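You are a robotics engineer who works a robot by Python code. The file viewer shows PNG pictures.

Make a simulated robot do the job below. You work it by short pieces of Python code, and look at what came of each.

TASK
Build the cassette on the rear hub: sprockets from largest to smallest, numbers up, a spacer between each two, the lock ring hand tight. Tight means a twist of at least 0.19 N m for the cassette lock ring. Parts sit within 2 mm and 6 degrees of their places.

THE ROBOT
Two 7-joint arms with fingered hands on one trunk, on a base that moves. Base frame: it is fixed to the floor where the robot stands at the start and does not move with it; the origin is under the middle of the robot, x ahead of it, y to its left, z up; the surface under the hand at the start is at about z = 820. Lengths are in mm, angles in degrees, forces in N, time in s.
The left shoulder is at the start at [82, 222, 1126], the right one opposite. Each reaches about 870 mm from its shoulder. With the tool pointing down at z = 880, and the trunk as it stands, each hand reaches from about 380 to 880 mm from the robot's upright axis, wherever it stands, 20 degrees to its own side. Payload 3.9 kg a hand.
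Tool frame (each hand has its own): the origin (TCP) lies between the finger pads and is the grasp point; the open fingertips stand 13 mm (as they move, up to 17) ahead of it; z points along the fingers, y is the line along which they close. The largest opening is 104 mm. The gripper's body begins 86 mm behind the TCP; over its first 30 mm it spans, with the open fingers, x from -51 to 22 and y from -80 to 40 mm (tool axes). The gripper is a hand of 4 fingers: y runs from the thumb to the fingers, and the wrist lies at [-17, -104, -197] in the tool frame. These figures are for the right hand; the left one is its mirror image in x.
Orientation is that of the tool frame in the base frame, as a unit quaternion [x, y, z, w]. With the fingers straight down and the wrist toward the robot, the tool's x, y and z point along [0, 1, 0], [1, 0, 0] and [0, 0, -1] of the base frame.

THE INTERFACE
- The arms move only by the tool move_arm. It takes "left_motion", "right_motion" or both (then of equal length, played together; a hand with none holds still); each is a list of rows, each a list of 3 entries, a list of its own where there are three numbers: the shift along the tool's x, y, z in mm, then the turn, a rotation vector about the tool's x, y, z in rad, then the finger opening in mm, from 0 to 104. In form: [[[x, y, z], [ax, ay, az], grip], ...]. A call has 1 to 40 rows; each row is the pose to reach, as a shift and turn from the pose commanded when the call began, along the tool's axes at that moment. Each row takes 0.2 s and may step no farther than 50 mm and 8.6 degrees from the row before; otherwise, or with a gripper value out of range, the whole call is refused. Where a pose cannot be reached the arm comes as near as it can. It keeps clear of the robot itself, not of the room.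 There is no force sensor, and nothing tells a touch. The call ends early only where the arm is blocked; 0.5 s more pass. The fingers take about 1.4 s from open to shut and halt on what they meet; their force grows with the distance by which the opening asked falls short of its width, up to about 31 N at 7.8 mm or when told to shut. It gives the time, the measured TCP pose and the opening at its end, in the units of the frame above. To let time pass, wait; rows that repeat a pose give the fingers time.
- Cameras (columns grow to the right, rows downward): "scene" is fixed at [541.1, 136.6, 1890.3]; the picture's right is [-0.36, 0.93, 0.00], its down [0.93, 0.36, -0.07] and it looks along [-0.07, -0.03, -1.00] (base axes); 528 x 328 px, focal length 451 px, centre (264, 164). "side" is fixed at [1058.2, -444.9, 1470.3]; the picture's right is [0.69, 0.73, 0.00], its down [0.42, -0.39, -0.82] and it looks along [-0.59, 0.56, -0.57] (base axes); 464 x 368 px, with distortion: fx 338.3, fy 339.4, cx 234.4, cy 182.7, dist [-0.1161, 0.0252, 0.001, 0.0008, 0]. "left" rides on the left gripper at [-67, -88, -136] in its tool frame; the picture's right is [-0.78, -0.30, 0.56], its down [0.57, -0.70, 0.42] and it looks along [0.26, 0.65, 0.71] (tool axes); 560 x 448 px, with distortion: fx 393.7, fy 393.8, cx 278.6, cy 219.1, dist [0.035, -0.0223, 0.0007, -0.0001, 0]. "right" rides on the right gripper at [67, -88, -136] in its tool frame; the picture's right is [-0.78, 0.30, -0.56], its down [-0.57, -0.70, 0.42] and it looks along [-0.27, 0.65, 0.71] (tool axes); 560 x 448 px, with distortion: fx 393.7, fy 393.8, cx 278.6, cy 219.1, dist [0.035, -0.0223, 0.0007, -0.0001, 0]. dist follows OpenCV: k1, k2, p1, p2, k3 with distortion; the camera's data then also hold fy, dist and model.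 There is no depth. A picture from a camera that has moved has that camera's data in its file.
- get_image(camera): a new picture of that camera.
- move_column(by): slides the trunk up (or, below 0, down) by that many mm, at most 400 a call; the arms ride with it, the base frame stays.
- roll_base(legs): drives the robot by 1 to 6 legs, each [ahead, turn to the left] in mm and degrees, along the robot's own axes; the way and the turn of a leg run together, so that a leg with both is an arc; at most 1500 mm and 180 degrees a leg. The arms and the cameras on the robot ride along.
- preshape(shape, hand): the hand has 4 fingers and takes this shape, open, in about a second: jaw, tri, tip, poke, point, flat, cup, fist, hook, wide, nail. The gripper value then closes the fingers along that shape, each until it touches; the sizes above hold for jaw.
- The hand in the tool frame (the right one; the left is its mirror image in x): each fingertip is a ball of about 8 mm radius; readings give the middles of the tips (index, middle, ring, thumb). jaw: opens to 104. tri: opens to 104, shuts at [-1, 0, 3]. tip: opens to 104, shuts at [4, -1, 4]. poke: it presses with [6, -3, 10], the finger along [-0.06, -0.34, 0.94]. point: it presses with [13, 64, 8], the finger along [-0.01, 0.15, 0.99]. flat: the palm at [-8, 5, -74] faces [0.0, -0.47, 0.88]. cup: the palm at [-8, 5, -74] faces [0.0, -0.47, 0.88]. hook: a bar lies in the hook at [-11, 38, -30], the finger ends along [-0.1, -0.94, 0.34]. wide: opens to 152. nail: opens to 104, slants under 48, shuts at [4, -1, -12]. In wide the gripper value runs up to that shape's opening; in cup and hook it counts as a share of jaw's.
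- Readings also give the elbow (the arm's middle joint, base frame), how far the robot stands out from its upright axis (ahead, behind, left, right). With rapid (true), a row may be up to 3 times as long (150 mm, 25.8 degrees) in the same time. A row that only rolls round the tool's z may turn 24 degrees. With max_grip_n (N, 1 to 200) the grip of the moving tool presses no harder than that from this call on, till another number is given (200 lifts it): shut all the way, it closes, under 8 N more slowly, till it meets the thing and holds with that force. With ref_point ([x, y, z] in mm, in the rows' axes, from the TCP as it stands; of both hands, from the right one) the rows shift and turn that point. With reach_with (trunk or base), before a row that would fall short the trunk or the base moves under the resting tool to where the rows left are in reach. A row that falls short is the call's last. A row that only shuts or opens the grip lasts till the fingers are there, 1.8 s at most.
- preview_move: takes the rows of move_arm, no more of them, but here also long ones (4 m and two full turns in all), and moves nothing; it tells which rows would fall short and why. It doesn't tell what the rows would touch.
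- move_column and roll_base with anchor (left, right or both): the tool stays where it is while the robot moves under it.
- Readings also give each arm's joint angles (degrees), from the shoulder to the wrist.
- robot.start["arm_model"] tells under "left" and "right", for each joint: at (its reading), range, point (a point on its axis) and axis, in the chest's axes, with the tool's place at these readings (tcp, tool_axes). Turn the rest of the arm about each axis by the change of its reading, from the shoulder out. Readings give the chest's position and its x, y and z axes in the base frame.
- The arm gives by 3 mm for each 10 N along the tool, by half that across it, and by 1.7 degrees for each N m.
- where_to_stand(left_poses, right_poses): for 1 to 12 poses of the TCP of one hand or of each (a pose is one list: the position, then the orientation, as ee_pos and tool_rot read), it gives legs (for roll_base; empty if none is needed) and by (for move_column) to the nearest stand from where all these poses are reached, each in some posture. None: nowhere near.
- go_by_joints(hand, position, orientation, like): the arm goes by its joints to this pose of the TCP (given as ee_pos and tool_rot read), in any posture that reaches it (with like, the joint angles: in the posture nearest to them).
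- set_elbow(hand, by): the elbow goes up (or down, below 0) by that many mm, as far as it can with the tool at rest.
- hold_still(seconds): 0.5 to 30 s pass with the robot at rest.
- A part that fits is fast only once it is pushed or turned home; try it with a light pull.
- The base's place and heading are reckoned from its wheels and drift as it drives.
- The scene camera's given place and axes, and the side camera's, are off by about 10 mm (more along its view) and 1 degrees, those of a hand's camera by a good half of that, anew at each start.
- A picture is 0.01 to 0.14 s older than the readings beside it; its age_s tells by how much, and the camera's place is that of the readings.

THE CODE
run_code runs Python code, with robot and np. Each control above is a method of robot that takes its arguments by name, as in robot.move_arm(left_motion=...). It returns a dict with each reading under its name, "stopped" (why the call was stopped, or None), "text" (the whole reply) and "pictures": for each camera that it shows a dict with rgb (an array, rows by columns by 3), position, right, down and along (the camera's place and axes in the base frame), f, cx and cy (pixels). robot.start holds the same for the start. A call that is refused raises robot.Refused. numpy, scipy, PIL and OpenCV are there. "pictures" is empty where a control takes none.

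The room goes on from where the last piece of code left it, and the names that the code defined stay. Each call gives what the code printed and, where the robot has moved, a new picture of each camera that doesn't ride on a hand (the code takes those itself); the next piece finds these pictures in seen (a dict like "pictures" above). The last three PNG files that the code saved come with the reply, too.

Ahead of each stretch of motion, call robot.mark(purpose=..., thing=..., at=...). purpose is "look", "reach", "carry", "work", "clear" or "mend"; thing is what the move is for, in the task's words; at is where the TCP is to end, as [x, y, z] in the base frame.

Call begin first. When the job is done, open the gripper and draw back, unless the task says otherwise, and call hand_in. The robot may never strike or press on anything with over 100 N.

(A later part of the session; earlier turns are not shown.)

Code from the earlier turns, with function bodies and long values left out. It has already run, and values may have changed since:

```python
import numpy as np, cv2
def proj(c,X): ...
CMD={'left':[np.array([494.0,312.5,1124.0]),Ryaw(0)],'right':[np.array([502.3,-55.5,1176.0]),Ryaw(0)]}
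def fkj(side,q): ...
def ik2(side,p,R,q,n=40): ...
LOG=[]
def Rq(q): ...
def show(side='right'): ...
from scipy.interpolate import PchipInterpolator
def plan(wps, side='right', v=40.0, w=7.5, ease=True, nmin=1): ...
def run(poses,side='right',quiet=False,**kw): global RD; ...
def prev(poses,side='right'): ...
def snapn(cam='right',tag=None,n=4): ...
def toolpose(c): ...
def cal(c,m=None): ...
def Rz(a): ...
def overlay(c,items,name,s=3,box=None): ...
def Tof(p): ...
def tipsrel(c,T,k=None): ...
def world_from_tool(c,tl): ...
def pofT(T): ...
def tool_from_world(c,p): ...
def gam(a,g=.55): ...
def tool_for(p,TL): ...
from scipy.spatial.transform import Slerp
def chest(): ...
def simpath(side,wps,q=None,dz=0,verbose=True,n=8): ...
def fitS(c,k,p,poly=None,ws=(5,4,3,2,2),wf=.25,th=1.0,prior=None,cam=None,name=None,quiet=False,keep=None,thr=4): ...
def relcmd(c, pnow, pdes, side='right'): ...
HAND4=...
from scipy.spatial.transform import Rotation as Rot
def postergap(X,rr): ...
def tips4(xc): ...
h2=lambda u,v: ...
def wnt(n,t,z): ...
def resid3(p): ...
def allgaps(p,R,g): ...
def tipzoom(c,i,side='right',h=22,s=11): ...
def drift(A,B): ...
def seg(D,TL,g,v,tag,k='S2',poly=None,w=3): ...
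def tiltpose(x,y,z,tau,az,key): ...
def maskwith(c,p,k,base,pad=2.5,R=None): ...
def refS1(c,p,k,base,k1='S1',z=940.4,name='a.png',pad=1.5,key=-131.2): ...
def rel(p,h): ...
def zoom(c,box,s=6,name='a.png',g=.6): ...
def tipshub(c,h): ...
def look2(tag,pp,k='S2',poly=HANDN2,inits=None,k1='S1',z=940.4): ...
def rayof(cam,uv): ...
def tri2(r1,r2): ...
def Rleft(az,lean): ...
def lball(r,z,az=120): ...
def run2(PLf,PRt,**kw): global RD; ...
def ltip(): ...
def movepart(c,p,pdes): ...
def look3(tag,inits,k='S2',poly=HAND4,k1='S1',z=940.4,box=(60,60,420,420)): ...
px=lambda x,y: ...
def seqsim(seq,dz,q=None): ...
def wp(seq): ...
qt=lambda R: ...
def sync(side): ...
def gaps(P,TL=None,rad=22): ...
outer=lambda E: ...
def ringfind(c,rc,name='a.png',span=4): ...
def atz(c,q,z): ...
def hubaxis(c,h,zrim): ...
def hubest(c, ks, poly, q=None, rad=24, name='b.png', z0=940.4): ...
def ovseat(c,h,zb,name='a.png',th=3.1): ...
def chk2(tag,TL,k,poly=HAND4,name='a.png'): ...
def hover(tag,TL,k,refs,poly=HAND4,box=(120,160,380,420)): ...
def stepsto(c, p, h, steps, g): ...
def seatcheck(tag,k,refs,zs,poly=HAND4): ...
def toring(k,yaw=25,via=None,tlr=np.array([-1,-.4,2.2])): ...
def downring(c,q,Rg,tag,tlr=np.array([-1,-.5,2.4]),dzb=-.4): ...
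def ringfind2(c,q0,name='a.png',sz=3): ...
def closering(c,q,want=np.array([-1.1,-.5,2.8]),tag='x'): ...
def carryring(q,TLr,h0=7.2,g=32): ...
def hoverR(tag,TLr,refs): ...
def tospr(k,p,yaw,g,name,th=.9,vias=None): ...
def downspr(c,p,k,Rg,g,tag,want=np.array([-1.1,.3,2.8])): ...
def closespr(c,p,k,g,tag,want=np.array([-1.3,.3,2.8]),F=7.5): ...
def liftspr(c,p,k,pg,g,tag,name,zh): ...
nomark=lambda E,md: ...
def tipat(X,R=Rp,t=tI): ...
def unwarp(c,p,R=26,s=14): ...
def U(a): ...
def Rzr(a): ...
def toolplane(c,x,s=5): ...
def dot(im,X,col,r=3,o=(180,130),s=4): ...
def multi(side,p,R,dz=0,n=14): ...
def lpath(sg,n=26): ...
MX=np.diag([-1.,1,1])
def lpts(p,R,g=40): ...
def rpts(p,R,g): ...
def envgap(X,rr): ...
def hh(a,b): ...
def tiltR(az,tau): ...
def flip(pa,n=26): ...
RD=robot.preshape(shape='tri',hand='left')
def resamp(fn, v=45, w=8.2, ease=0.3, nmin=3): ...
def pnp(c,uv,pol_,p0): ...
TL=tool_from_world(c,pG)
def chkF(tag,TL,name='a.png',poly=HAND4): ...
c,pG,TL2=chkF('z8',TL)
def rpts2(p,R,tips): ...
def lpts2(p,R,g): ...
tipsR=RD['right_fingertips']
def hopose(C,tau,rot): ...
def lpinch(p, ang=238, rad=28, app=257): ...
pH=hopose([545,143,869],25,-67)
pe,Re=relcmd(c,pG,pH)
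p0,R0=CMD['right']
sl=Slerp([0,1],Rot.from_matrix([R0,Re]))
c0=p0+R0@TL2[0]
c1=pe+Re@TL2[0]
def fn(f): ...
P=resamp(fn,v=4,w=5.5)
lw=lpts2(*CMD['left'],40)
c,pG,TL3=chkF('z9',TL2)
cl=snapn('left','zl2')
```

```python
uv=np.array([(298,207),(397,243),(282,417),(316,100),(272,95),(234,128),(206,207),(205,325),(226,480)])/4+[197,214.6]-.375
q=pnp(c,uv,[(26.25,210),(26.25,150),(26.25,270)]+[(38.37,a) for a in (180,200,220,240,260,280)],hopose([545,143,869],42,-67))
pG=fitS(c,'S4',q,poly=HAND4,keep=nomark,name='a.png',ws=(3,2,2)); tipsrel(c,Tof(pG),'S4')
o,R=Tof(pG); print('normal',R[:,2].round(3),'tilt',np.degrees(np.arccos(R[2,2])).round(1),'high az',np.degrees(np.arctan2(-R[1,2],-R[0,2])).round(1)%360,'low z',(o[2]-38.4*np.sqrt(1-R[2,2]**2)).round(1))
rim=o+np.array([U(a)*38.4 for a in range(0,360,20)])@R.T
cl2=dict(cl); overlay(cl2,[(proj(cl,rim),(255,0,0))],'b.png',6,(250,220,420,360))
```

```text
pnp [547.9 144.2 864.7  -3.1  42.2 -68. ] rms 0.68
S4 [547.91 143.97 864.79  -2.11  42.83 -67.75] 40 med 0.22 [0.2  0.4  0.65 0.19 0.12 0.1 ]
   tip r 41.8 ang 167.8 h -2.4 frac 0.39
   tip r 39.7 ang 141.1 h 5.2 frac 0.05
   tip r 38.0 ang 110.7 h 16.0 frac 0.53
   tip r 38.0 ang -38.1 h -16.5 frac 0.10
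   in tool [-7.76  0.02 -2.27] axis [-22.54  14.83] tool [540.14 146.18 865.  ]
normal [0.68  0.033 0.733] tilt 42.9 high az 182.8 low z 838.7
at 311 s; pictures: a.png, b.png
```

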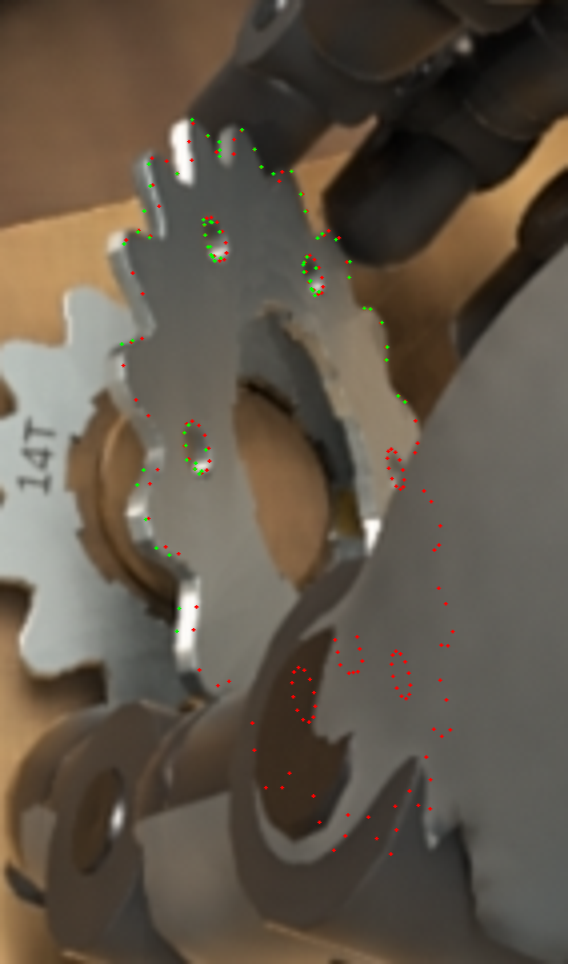

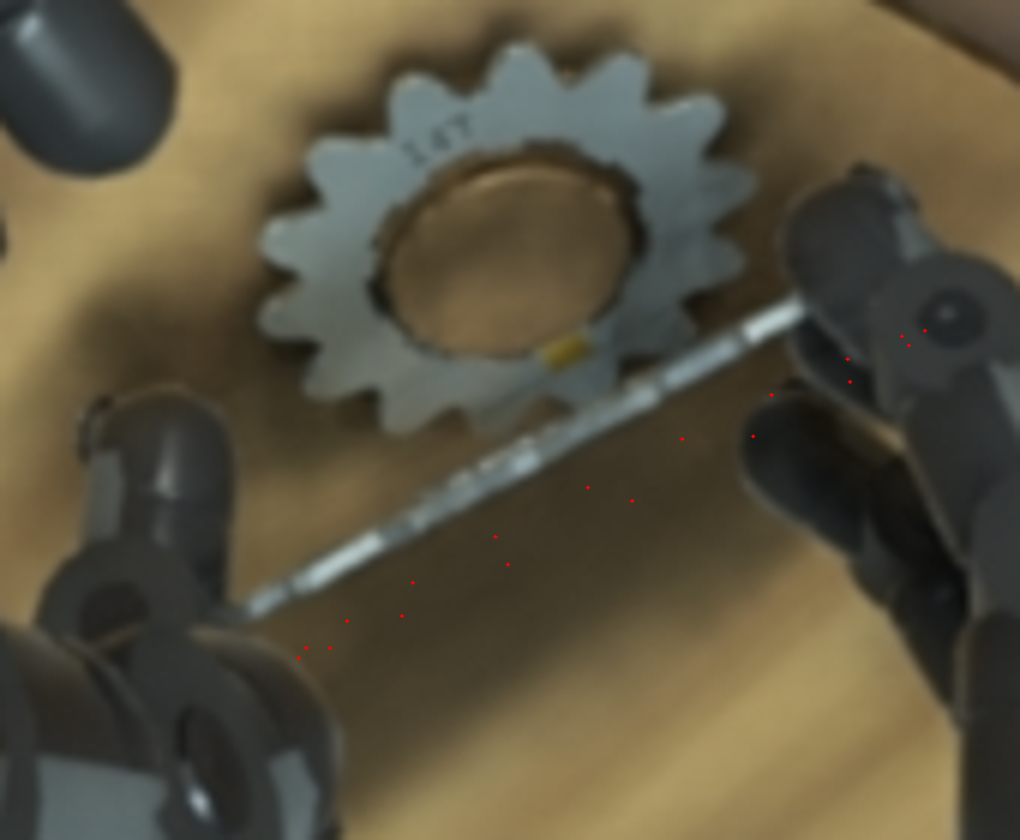

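```python
tipsR=RD['right_fingertips']; tR_=toolpose(c); a=rpts2(*tR_,tipsR)
for dt in (0,-6,-12):
  for ang,app in ((240,255),(240,250),(245,255),(240,245)):
    pl,Rl=lpinch(pG,ang,27,app); ctr=pl+Rl@[.5,0,3.3]; Rl=Rl@Rot.from_rotvec(np.radians([dt,0,0])).as_matrix(); pl=ctr-Rl@[.5,0,3.3]
    r=[]
    for g,bk in ((24,25),(24,0),(2,0)):
        b=lpts2(pl-Rl[:,2]*bk,Rl,g); D=np.linalg.norm(a[0][:,None]-b[0][None],axis=2)-a[1][:,None]-b[1][None]; i,j=np.unravel_index(D.argmin(),D.shape); r.append((round(float(D.min()),1),int(i),int(j),round(float(envgap(*b).min()))))
    o=simpath('left',[(pl,Rl)],verbose=False)
    print(dt,ang,app,'pitch %.0f'%np.degrees(np.arcsin(-Rl[2,2])),r,o[0][0].round())
print(len(a[0]),len(b[0]))
```

```text
0 240 255 pitch 43 [(3.4, 70, 73, 35), (-5.4, 70, 73, 18), (-5.4, 70, 73, 26)] [  26.   -0.  -55.   88.   12.  -96. -137.]
0 240 250 pitch 43 [(16.0, 70, 73, 35), (6.2, 70, 73, 18), (6.2, 70, 73, 26)] [  26.    3.  -54.   91.   16.  -94. -140.]
0 245 255 pitch 43 [(1.8, 70, 73, 35), (-7.6, 70, 73, 18), (-7.6, 70, 73, 26)] [  26.   -0.  -55.   88.   12.  -96. -137.]
0 240 245 pitch 43 [(27.2, 58, 31, 35), (17.7, 70, 73, 18), (17.7, 70, 73, 26)] [  26.    5.  -53.   93.   21.  -92. -144.]
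-6 240 255 pitch 49 [(0.4, 70, 73, 38), (-6.3, 70, 73, 19), (-6.3, 70, 73, 27)] [  29.   -3.  -52.   84.   16. -100. -138.]
-6 240 250 pitch 49 [(12.8, 70, 73, 39), (4.8, 70, 73, 20), (4.8, 70, 73, 27)] [  29.   -0.  -52.   87.   20.  -99. -142.]
-6 245 255 pitch 49 [(-1.4, 70, 73, 38), (-8.5, 70, 73, 19), (-8.5, 70, 73, 27)] [  29.   -3.  -52.   84.   16. -100. -138.]
-6 240 245 pitch 49 [(24.1, 59, 33, 38), (15.8, 70, 73, 19), (15.8, 70, 73, 26)] [  29.    2.  -51.   89.   25.  -97. -145.]
-12 240 255 pitch 55 [(1.2, 70, 73, 41), (-3.5, 70, 73, 21), (-3.5, 70, 73, 27)] [  32.   -6.  -49.   79.   20. -104. -140.]
-12 240 250 pitch 55 [(12.6, 70, 73, 42), (6.3, 70, 73, 21), (6.3, 70, 73, 28)] [  32.   -3.  -49.   81.   24. -103. -143.]
-12 245 255 pitch 55 [(-0.7, 70, 73, 42), (-5.7, 70, 73, 21), (-5.7, 70, 73, 27)] [  32.   -6.  -49.   79.   20. -104. -139.]
-12 240 245 pitch 55 [(21.0, 59, 34, 41), (16.4, 70, 73, 21), (16.4, 70, 73, 27)] [  32.   -1.  -48.   84.   28. -102. -147.]
80 80
at 311 s; pictures: none, as the robot has not moved
```

```python
def lp2(p,ang,rad,app,dt):
    pl,Rl=lpinch(p,ang,rad,app); ctr=pl+Rl@[.5,0,3.3]; Rl=Rl@Rot.from_rotvec(np.radians([dt,0,0])).as_matrix(); return ctr-Rl@[.5,0,3.3],Rl
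for dt in (6,10,14):
  for ang,app in ((238,255),(238,250),(235,247)):
    pl,Rl=lp2(pG,ang,27,app,dt); r=[]
    for g,bk in ((24,25),(24,0),(2,0)):
        b=lpts2(pl-Rl[:,2]*bk,Rl,g); D=np.linalg.norm(a[0][:,None]-b[0][None],axis=2)-a[1][:,None]-b[1][None]; i,j=np.unravel_index(D.argmin(),D.shape); r.append((round(float(D.min()),1),int(i),int(j),round(float(envgap(*b).min()))))
    o=simpath('left',[(pl,Rl)],verbose=False)
    print(dt,ang,app,'pitch %.0f'%np.degrees(np.arcsin(-Rl[2,2])),r,o[0][0].round())
for A in (215,222,228):
    R=Rleft(A,72); p=np.array([470,279,964.])-R[:,2]*30
    print(A,multi('left',p,R), prev([(*x[:2],2) for x in flip(pl)[1::2]]+[(p,R,2)],'left')[:120].split('\n')[0])
```

```text
6 238 255 pitch 37 [(10.3, 70, 73, 31), (-0.4, 70, 73, 16), (-0.4, 70, 73, 25)] [  24.    3.  -58.   91.    8.  -90. -135.]
6 238 250 pitch 37 [(22.1, 70, 74, 32), (11.1, 70, 73, 17), (11.1, 70, 73, 26)] [  23.    6.  -57.   94.   12.  -88. -138.]
6 235 247 pitch 37 [(30.1, 70, 74, 31), (19.1, 45, 15, 16), (16.9, 0, 0, 25)] [  23.    7.  -56.   96.   15.  -87. -140.]
10 238 255 pitch 33 [(15.9, 70, 74, 29), (4.0, 70, 73, 16), (4.0, 70, 73, 24)] [  22.    5.  -60.   93.    4.  -87. -133.]
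10 238 250 pitch 33 [(26.6, 70, 74, 30), (15.2, 70, 73, 16), (15.2, 70, 73, 25)] [  22.    8.  -59.   96.    9.  -84. -137.]
10 235 247 pitch 33 [(31.7, 58, 30, 29), (18.6, 45, 15, 15), (16.5, 0, 0, 24)] [  22.    9.  -58.   98.   12.  -82. -139.]
14 238 255 pitch 29 [(22.1, 70, 74, 27), (9.5, 70, 73, 15), (9.5, 70, 73, 22)] [  21.    7.  -62.   94.    1.  -83. -132.]
14 238 250 pitch 29 [(30.5, 57, 30, 27), (16.9, 45, 15, 15), (17.6, 0, 0, 23)] [  21.    9.  -61.   97.    6.  -80. -135.]
14 235 247 pitch 29 [(32.7, 46, 15, 27), (18.0, 45, 15, 15), (16.2, 0, 0, 22)] [  21.   11.  -60.   99.    9.  -78. -137.]
215 (np.float64(32.0536326511734), array([  7.33024828,  27.05363265, -65.42773383,  89.42851672, -96.02576943, -80.76380581, 116.94785494])) left hand would fall short: row 11, 12, 13, 14 (row 11: the arm would meet the robot's body; short by 3.0 mm and 54.0 de
222 (np.float64(25.156343841108907), array([ 11.30459522,  22.77696656, -69.22619141,  85.43030195, -90.96658076, -89.84365616, 112.77259226])) left hand would fall short: row 11, 12, 13, 14 (row 11: the arm would meet the robot's body; short by 3.0 mm and 54.0 de
228 (np.float64(21.271511341234334), array([  4.26028018,  16.27151134, -63.42771309, 103.60505352,  81.8979329 ,  87.54373202, -89.89660913])) left hand would fall short: row 11, 12, 13, 14 (row 11: the arm would meet the robot's body; short by 3.0 mm and 54.0 de
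at 311 s; pictures: scene, side
```

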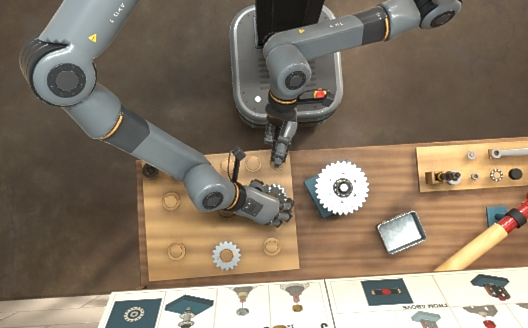

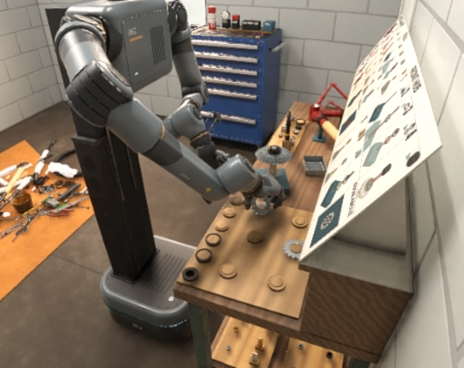

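```python
pl,Rl=lp2(pG,239,27,252,10)
print('az of hand',np.degrees(np.arctan2(-Rl[1,2],-Rl[0,2]))%360, prev([(pl,Rl,20)],'left')[:100])
def flip2(pa,Ra,A2,Am,pm,lean=72,zb=985):
    R2=Rleft(A2,lean); PB=np.array([470,279,zb])-R2[:,2]*30
    S=PchipInterpolator([0,.25,.62,1],np.array([pa,pa*.7+np.array(pm)*.3+[0,-30,40],pm,PB])); a0=np.degrees(np.arctan2(-Ra[1,2],-Ra[0,2]))%360; l0=90-np.degrees(np.arcsin(-Ra[2,2]))
    r0=np.degrees(Rot.from_matrix(Rleft(a0,l0).T@Ra).as_rotvec()[2])%360
    Az=PchipInterpolator([0,.5,.62,1],[a0,Am,Am+2,A2])
    return lambda f:(S(f),Rleft(float(Az(f)),l0+(lean-l0)*min(1,f/.6))@Rzr(r0*(1-np.clip((f-.1)/.7,0,1))),2)
for A2 in (205,217):
  for Am,pm in ((165,[500,230,1030]),(180,[520,200,1020]),(195,[540,200,1020])):
    fn=flip2(pl,Rl,A2,Am,pm); Q=[(pl,Rl,2)]+[fn(f) for f in np.linspace(0,1,21)[1:]]
    o=simpath('left',[(x[0],x[1]) for x in Q],verbose=False,n=2)
    print(A2,Am,pm,prev(Q,'left')[:260].split('\n')[0],o[-1][0].round())
```

```text
az of hand 184.49341332394326 every row is in reach
left fingertips at the last pose, as now bent (base frame): [[512.0, 156.0, 85
205 165 [500, 230, 1030] left hand would fall short: row 19, 20, 21 (row 19: joint 6, 7 at its end (1 is at the shoulder); short by 2.0 mm and 73.0 degrees; another posture of the arm reaches the last pose; with reach_with the robot looks for a place from which the rows are in reach) [ -41.  -21.  -14.  113.  143.  -33. -164.]
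205 180 [520, 200, 1020] left hand would fall short: row 18, 19, 20, 21 (row 18: joint 3, 6 at its end (1 is at the shoulder); short by 4.0 mm and 49.0 degrees; another posture of the arm reaches the last pose; with reach_with the robot looks for a place from which the rows are in rea [ -42.  -21.  -14.  113.  143.  -33. -164.]
205 195 [540, 200, 1020] left hand would fall short: row 17, 18, 19, 20, 21 (row 17: joint 3, 6 at its end (1 is at the shoulder); short by 3.0 mm and 33.0 degrees; another posture of the arm reaches the last pose; with reach_with the robot looks for a place from which the rows are in [-18.  19. -46. 118.  66.  46. -73.]
217 165 [500, 230, 1030] left hand would fall short: row 19, 20, 21 (row 19: joint 3, 6 at its end (1 is at the shoulder); short by 3.0 mm and 48.0 degrees; another posture of the arm reaches the last pose; with reach_with the robot looks for a place from which the rows are in reach) [ -45.  -21.  -16.  121.  136.  -25. -157.]
217 180 [520, 200, 1020] left hand would fall short: row 17, 18, 19, 20, 21 (row 17: joint 3, 6 at its end (1 is at the shoulder); short by 3.0 mm and 45.0 degrees; another posture of the arm reaches the last pose; with reach_with the robot looks for a place from which the rows are in [ -44.  -21.  -15.  116.  147.  -30. -168.]
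217 195 [540, 200, 1020] left hand would fall short: row 17, 18, 19, 20, 21 (row 17: the arm would meet the robot's body; short by 2.0 mm and 33.0 degrees; another posture of the arm reaches the last pose; with reach_with the robot looks for a place from which the rows are in reach) [-18.   9. -48. 113.  63.  55. -81.]
at 311 s; pictures: scene, side
```

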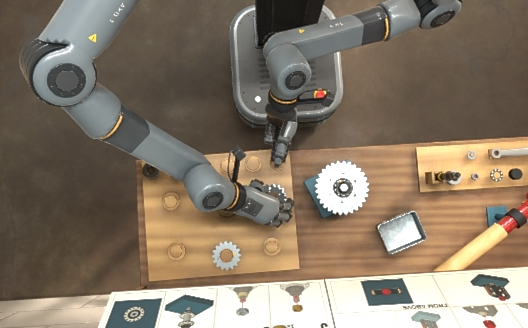

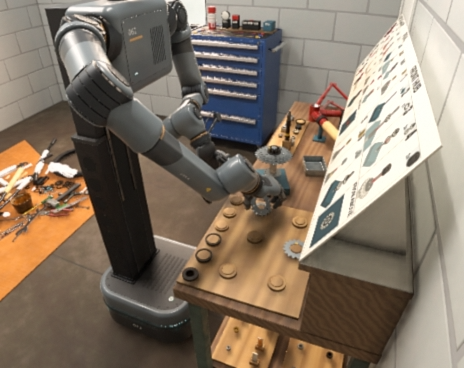

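```python
def wfk(side,q):
    cp,cR=chest(); pp,RR,_,pts=fkj(side,q); return cp+cR@pp,cR@RR,pts@cR.T+cp
def wik(side,p,R,q):
    cp,cR=chest(); return ik2(side,cR.T@(p-cp),cR.T@R,q,80)
qa,_=wik('left',pl+[-20,-15,70],Rl,RD['left_joint angles'])
for A2 in (210,217,224):
    R2=Rleft(A2,72); PB=np.array([470,279,1010.])-R2[:,2]*30
    qb,e=wik('left',PB,R2,[7,27,-65,89,-96,-81,117])
    Q=[wfk('left',qa+(qb-qa)*f) for f in np.linspace(0,1,19)]
    print(A2,qa.round(),qb.round(),e,prev([(pl,Rl,2)]+[(x[0],x[1],2) for x in Q]+[(PB-[0,0,46],R2,2)],'left')[:260].split('\n')[0])
print(np.array([np.r_[x[0],envgap(*lpts2(x[0],x[1],2))] for x in Q]).round())
```

```text
210 [  21.    4.  -58.  106.    6.  -98. -136.] [  7.  34. -64. 101. -94. -75. 114.] 6.611001689517421e-05 left hand would fall short: row 20, 21 (row 20: the arm would meet the robot's body; short by 2.0 mm and 45.0 degrees; another posture of the arm reaches the last pose; with reach_with the robot looks for a place from which the rows are in reach)
217 [  21.    4.  -58.  106.    6.  -98. -136.] [  7.  27. -64.  97. -94. -80. 109.] 0.027184328103831215 left hand would fall short: row 19, 20, 21 (row 19: the arm would meet the robot's body; short by 1.0 mm and 31.0 degrees; another posture of the arm reaches the last pose; with reach_with the robot looks for a place from which the rows are in reach)
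224 [  21.    4.  -58.  106.    6.  -98. -136.] [  7.  21. -63.  93. -95. -85. 105.] 0.00014505153053441926 left hand would fall short: row 19, 20, 21 (row 19: the arm would meet the robot's body; short by 1.0 mm and 30.0 degrees; another posture of the arm reaches the last pose; with reach_with the robot looks for a place from which the rows are in reach)
[[ 505.  134.  954.   70.  107.   94.  299.]
 [ 504.  164.  954.   45.   82.   93.  283.]
 [ 499.  191.  955.   19.   56.   93.  274.]
 [ 492.  215.  957.   -5.   32.   92.  270.]
 [ 484.  236.  959.  -10.   10.   91.  255.]
 [ 475.  253.  962.  -10.   -6.   90.  235.]
 [ 467.  267.  964.  -10.   -9.   91.  218.]
 [ 459.  278.  966.  -11.  -10.   95.  204.]
 [ 453.  287.  968.   -8.  -10.  102.  193.]
 [ 448.  294.  970.   -2.  -10.  108.  186.]
 [ 445.  298.  972.    3.  -10.  113.  181.]
 [ 444.  301.  975.    7.   -6.  114.  178.]
 [ 444.  302.  978.   13.   -0.  104.  178.]
 [ 445.  301.  983.   19.    5.   99.  180.]
 [ 447.  297.  989.   23.   13.   98.  184.]
 [ 449.  292.  996.   28.   15.  101.  189.]
 [ 450.  284. 1003.   33.   20.  107.  198.]
 [ 451.  273. 1011.   38.   27.  116.  208.]
 [ 450.  259. 1019.   44.   36.  127.  221.]]
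at 311 s; pictures: scene, side
```

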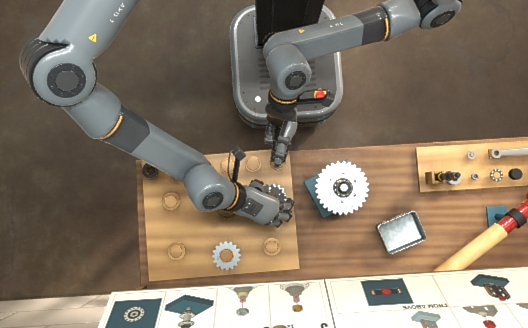

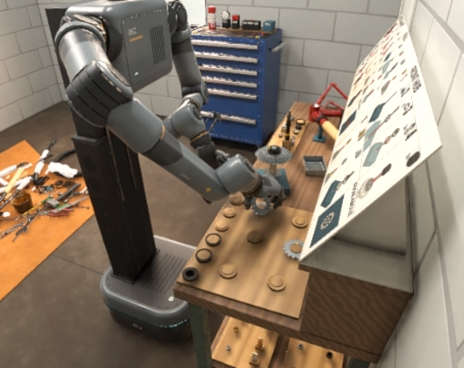

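```python
pre=pl-Rl[:,2]*26; l1,RL_=CMD['left']
P=plan([(l1*.45+pre*.55+[-3,0,3],Slerp([0,1],Rot.from_matrix([RL_,Rl]))(.65).as_matrix(),33),(pre,Rl,28)],side='left',v=10,w=4.5)
print(len(P),min(hh(a,lpts2(*x)) for x in P).round(),np.array([envgap(*lpts2(*x)) for x in P]).min(0).round())
run(P,side='left')
def ltips(): return np.array(RD['left_ee_pos'])+np.array(RD['left_fingertips'])@Rq(RD['left_tool_rot']).T
def lrel(c,p,name='b.png',box=(120,180,360,420)):
    o,R=Tof(p); W=ltips()
    for i in (0,1,3):
        l=R.T@(W[i]-o); print('  left tip',i,'r %.1f ang %.0f h %.1f'%(np.hypot(*l[:2]),np.degrees(np.arctan2(l[1],l[0]))%360,l[2]+.93))
    cm=cal(c); it=[]
    for w in W[[0,1,3]]:
        v=w-cm['position']; v/=np.linalg.norm(v); e1=np.cross(v,[0,0,1]); e1/=np.linalg.norm(e1); e2=np.cross(v,e1); t=np.linspace(0,2*np.pi,40)[:,None]
        it.append((proj(cm,w+8*(np.cos(t)*e1+np.sin(t)*e2)),(255,0,0)))
    cc=dict(c); cc['rgb']=gam(c['rgb'],.6); overlay(cc,it,name,4,box)
c=snapn('right','y0',3); pG=fitS(c,'S4',pG,poly=HAND4,keep=nomark,name='a.png',ws=(3,2,2)); lrel(c,pG)
cl=snapn('left','zl3'); zoom(cl,(180,160,440,380),4,'c.png',.7)
```

```text
6 22.0 [ 55.  78.  28. 267.]
t 312.9 stop None pos [504.9, 146.6, 898.6] d [ 1.8 -0.4  0.6] yaw -177.4 drot [-0.03  0.12  0.16] grip 28.9
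   tips [[-9.0, 22.5, 3.7], [11.3, 21.4, 4.2], [29.8, -7.2, -53.9], [-0.2, -22.2, 3.0]] q [24.0, 11.5, -63.3, 102.4, 10.5, -88.6, -129.8] elbow [114.7, 318.2, 1040.5] chest [38.5, 8.3, 1297.6]
S4 [548.38 144.68 863.48  -2.3   42.55 -67.54] 37 med 0.28 [0.22 0.44 0.69 0.22 0.14 0.12]
  left tip 0 r 50.3 ang 235 h -24.1
  left tip 1 r 48.2 ang 259 h -23.0
  left tip 3 r 56.6 ang 246 h 19.8
at 313 s; pictures: scene, side, a.png, b.png, c.png
```

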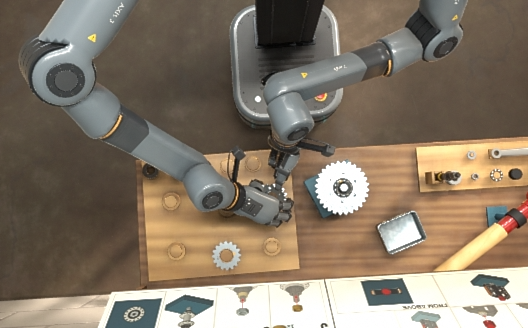

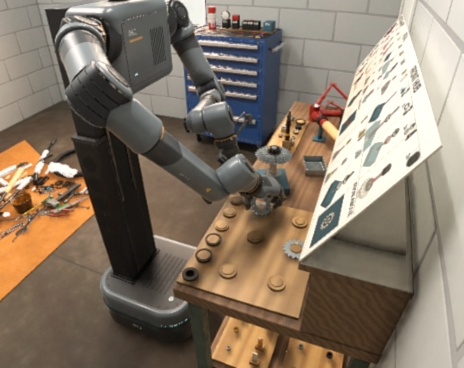

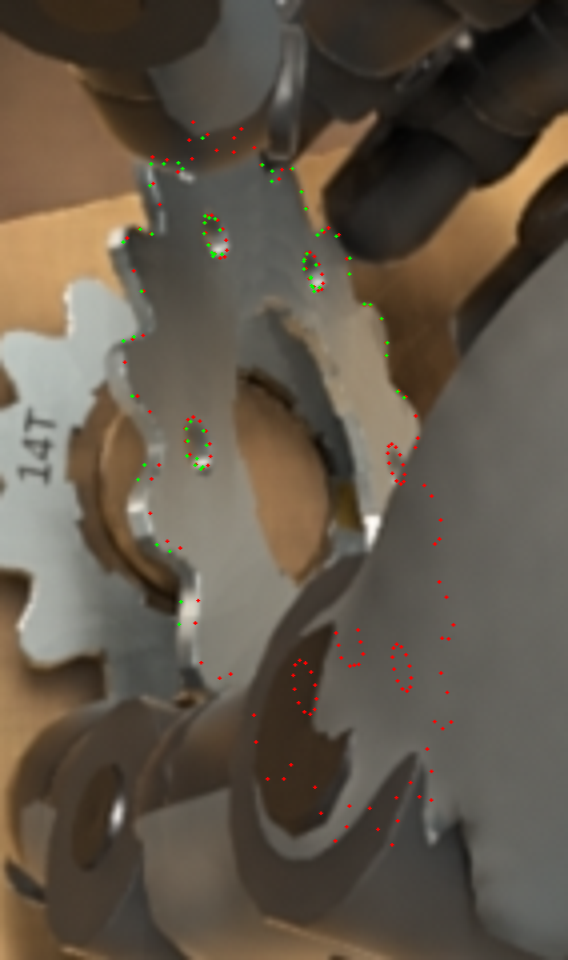

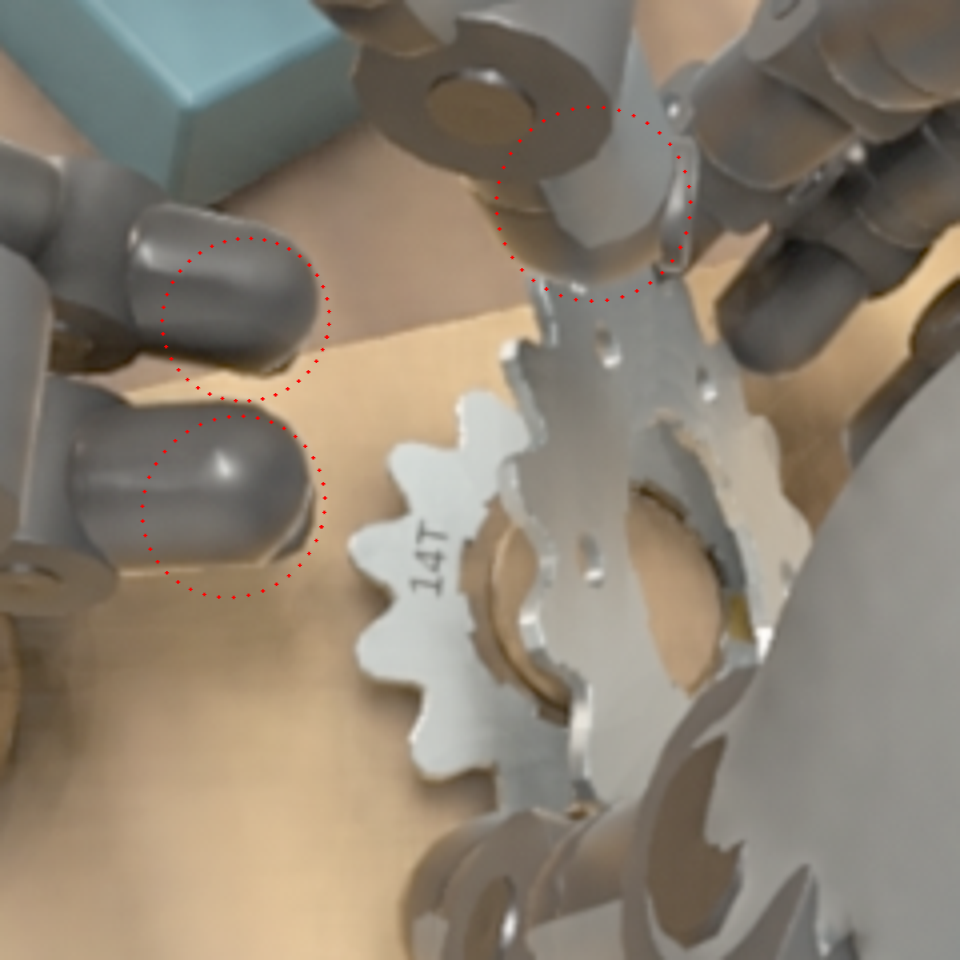

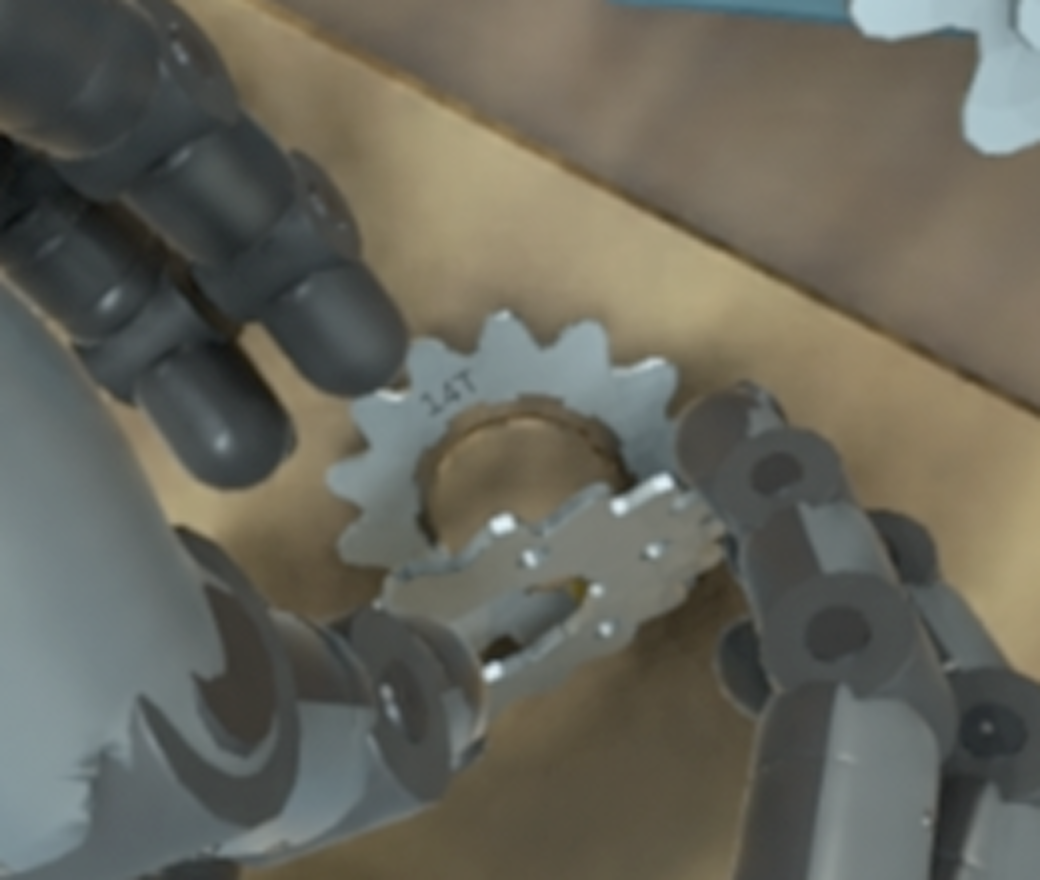

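```python
pl2,_=lp2(pG,241.5,27.5,252,10); pl2=pl2*.6+lp2(np.array([547.91,143.97,864.79,-2.11,42.83,-67.75]),241.5,27.5,252,10)[0]*.4-np.array([1.,-.2,.3]); l1,_=CMD['left']
run([(l1+(pl2-l1)*f,Rl,g) for f,g in ((.2,27),(.5,25),(.8,23),(1,20))],side='left')
c=snapn('right','y1',3)
def keepL(E,md,c=None):
    return nomark(E,md)
pG2=world_from_tool(c,tool_from_world(SN0:=LOG[-3] if LOG[-3]['cam']=='right' else LOG[-2],pG)); lrel(c,pG2)
cl=snapn('left','zl4'); zoom(cl,(180,160,440,380),4,'c.png',.7)
```

```text
t 314.2 stop None pos [522.4, 147.1, 882.9] d [-1.2 -1.  -0.3] yaw -177.4 drot [-0.03  0.12  0.16] grip 18.7
   tips [[-8.0, 18.3, 3.6], [11.2, 17.4, 2.8], [29.8, -7.2, -53.9], [0.2, -17.7, 2.6]] q [29.2, 12.0, -65.7, 97.0, 14.7, -84.3, -126.9] elbow [141.7, 329.9, 1052.2] chest [38.4, 8.5, 1297.3]
  left tip 0 r 28.2 ang 226 h -19.6
  left tip 1 r 27.2 ang 266 h -18.9
  left tip 3 r 32.6 ang 245 h 15.7
at 314 s; pictures: scene, side, b.png, c.png
```

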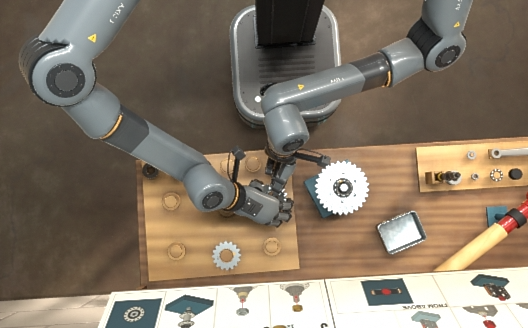

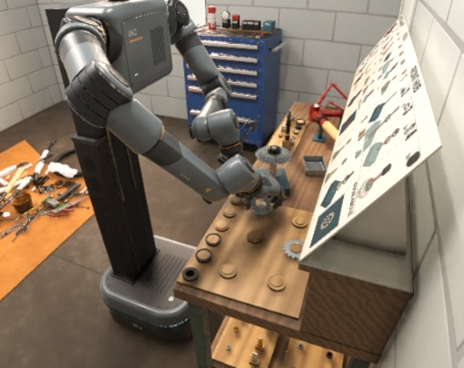

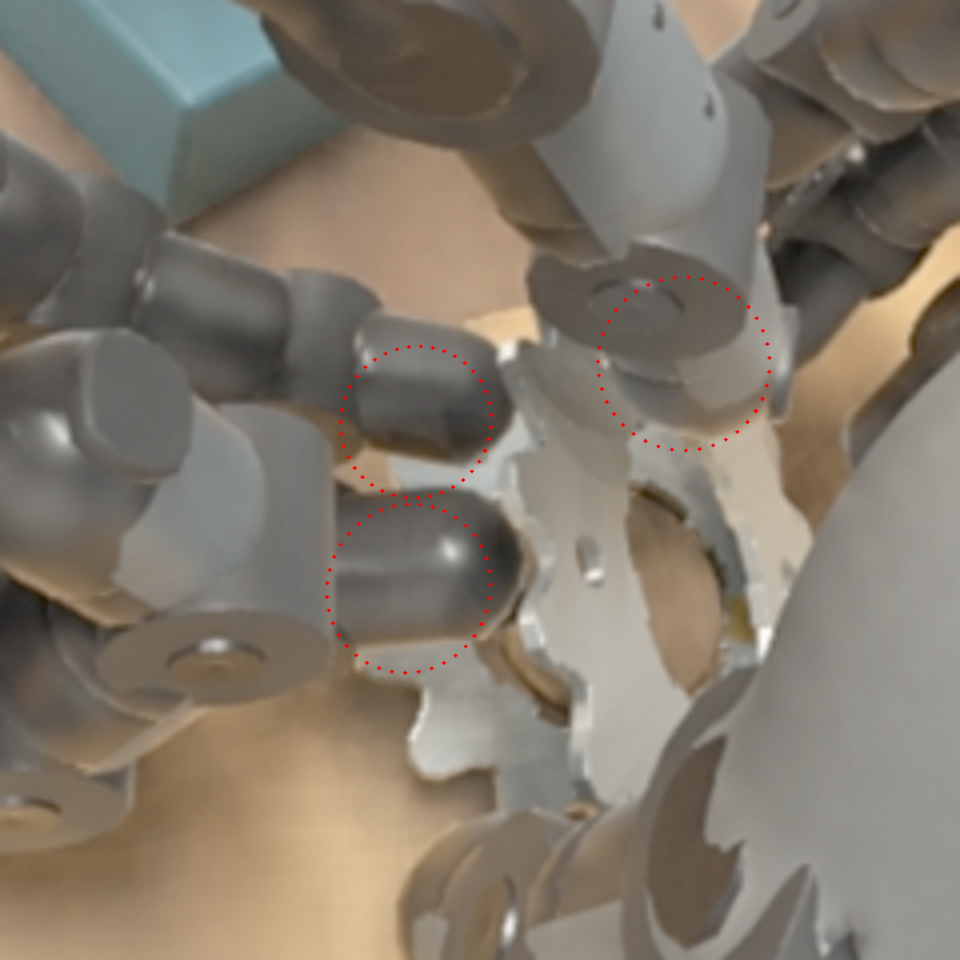

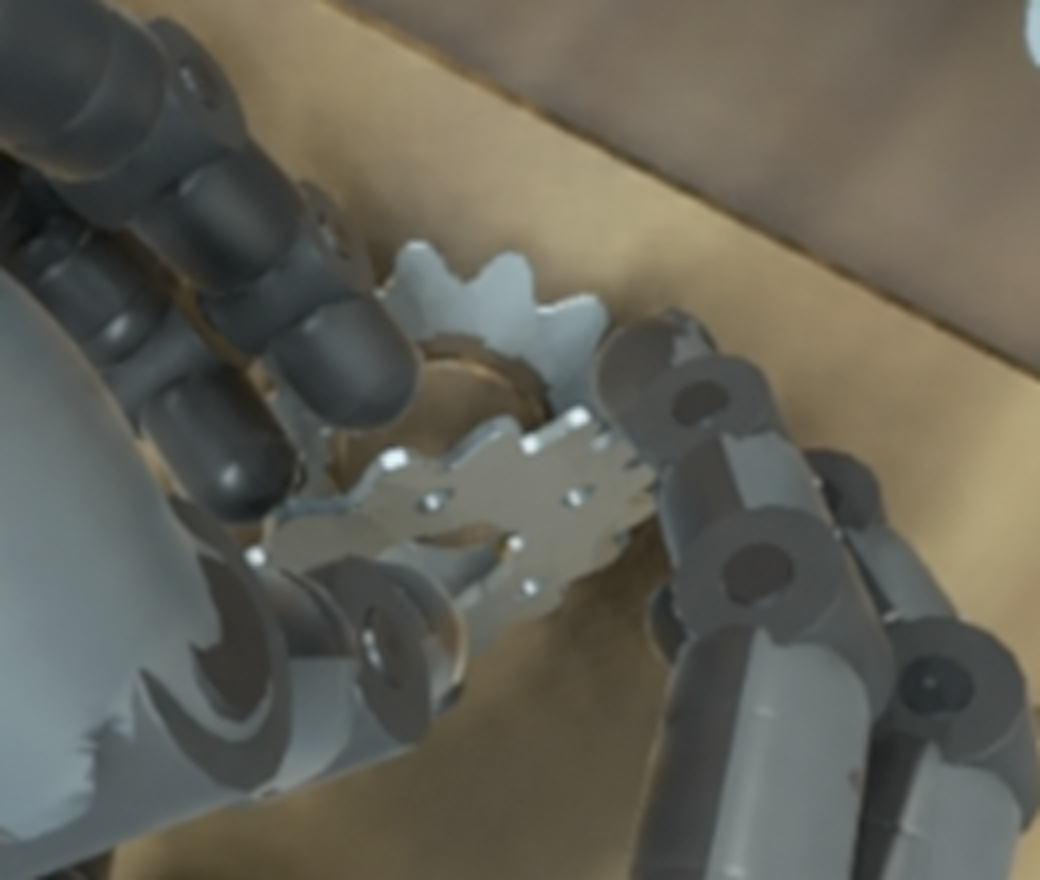

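```python
l1,_=CMD['left']
run([(l1,Rl,12),(l1,Rl,0)],side='left',max_grip_n=28)
c=snapn('right','y2',3); lrel(c,pG2)
cl=snapn('left','zl5'); zoom(cl,(180,160,440,380),4,'c.png',.7); show('right')
```

```text
t 315.5 stop None pos [523.4, 148.2, 881.7] d [-0.2  0.1 -1.5] yaw -177.6 drot [0.01 0.3  0.09] grip 8.4
   tips [[-7.1, 9.4, 3.2], [10.0, 6.9, 0.9], [30.1, -6.7, -60.2], [-1.2, -4.1, -1.4]] q [29.2, 12.0, -65.7, 96.9, 14.7, -84.3, -127.0] elbow [141.7, 329.9, 1052.2] chest [38.3, 8.5, 1297.3]
  left tip 0 r 28.5 ang 226 h -11.1
  left tip 1 r 28.7 ang 261 h -9.0
  left tip 3 r 33.1 ang 241 h 1.5
t 315.5 stop None pos [540.0, 144.5, 864.2] d [ 1.4 -0.6 -0.2] yaw 74.0 drot [0.06 0.14 0.12] grip 61.5
   tips [[9.9, 37.5, 3.6], [-10.4, 39.4, 4.6], [-32.2, 33.1, 0.2], [-1.2, -40.7, 1.6]] q [69.5, 59.0, -115.3, 94.2, 8.7, 10.2, 86.9] elbow [488.9, -228.4, 1272.3] chest [38.3, 8.5, 1297.3]
at 315 s; pictures: scene, side, b.png, c.png
```

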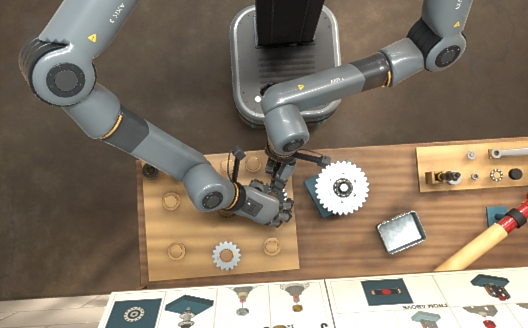

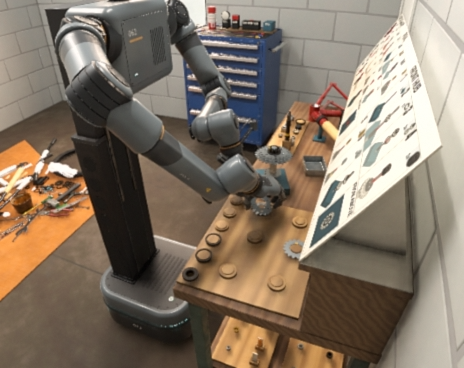

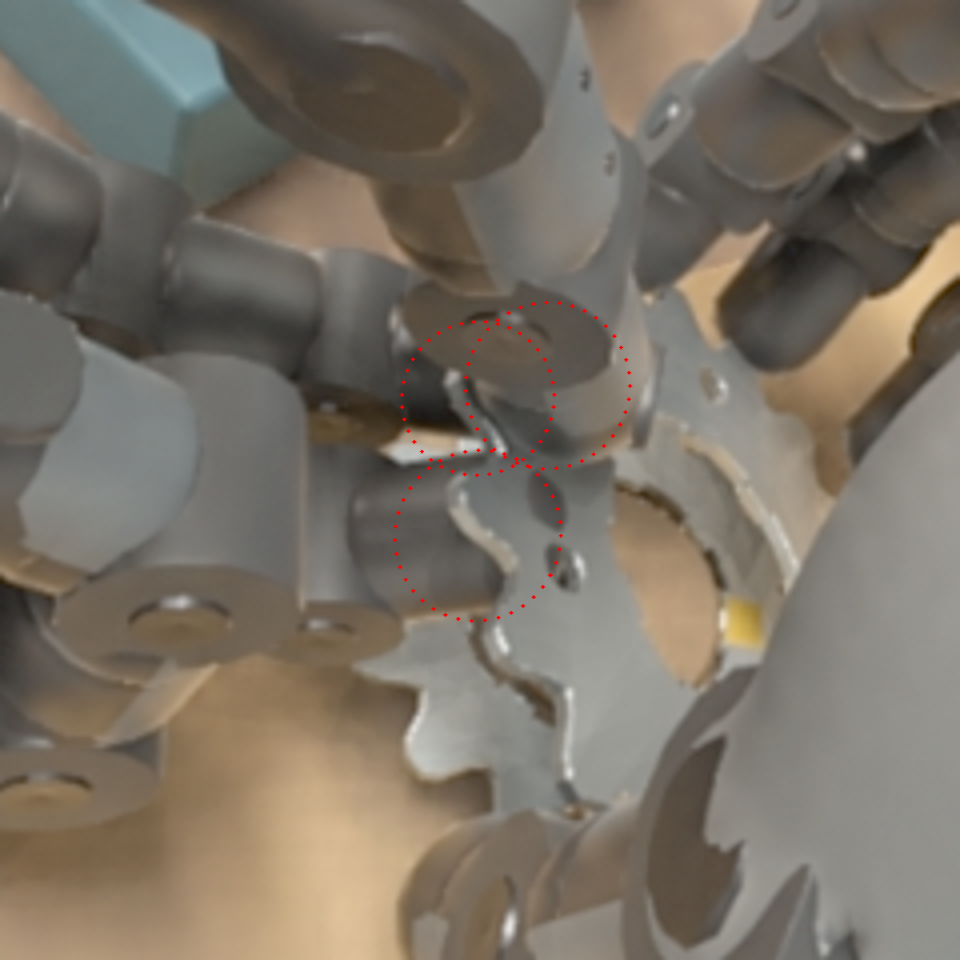

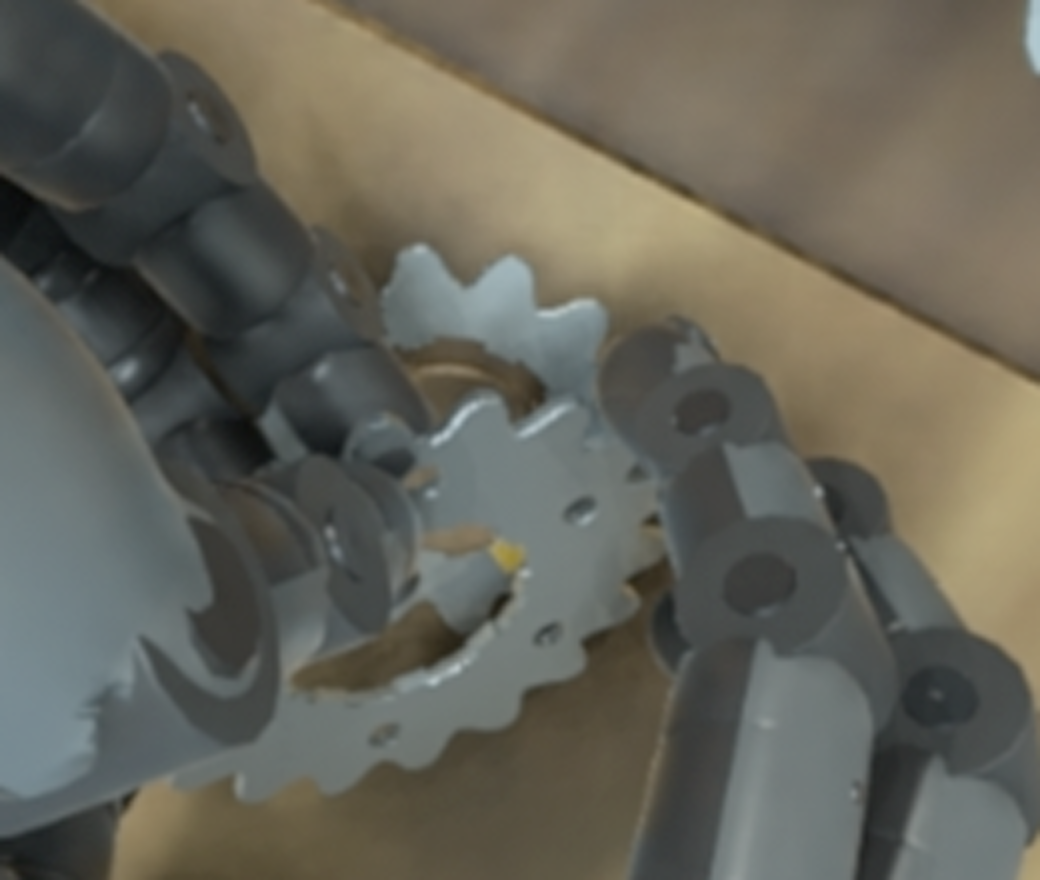

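```python
p0,R0=CMD['right']; l1,_=CMD['left']
run2([(l1,Rl,0)]*4,[(p0,R0,g) for g in (66,76,88,98)],max_grip_n=15)
c=snapn('right','y3',3); zoom(c,(120,180,360,420),4,'b.png',.6)
cl=snapn('left','zl6'); zoom(cl,(180,160,440,380),4,'c.png',.7)
```

```text
t 322.2 stop None pos [523.6, 148.1, 882.0] d [-0.  -0.  -1.2] yaw -177.4 drot [-0.03  0.12  0.16] grip 4.7
   tips [[-7.6, 7.4, 2.9], [10.8, 6.6, 2.9], [30.0, -5.2, -63.5], [-1.3, -5.5, 1.1]] q [29.2, 12.0, -65.7, 96.9, 14.7, -84.3, -127.0] elbow [141.7, 329.9, 1052.2] chest [38.3, 8.5, 1297.3]
t 322.2 stop None pos [539.7, 144.5, 863.9] d [ 1.1 -0.6 -0.5] yaw 74.0 drot [0.06 0.14 0.12] grip 93.8
   tips [[12.6, 55.7, 3.8], [-11.1, 55.8, 3.8], [-34.5, 57.5, 0.8], [-0.2, -57.8, 1.9]] q [69.5, 59.0, -115.3, 94.2, 8.7, 10.2, 86.9] elbow [488.9, -228.4, 1272.3] chest [38.3, 8.5, 1297.3]
at 322 s; pictures: scene, side, b.png, c.png
```

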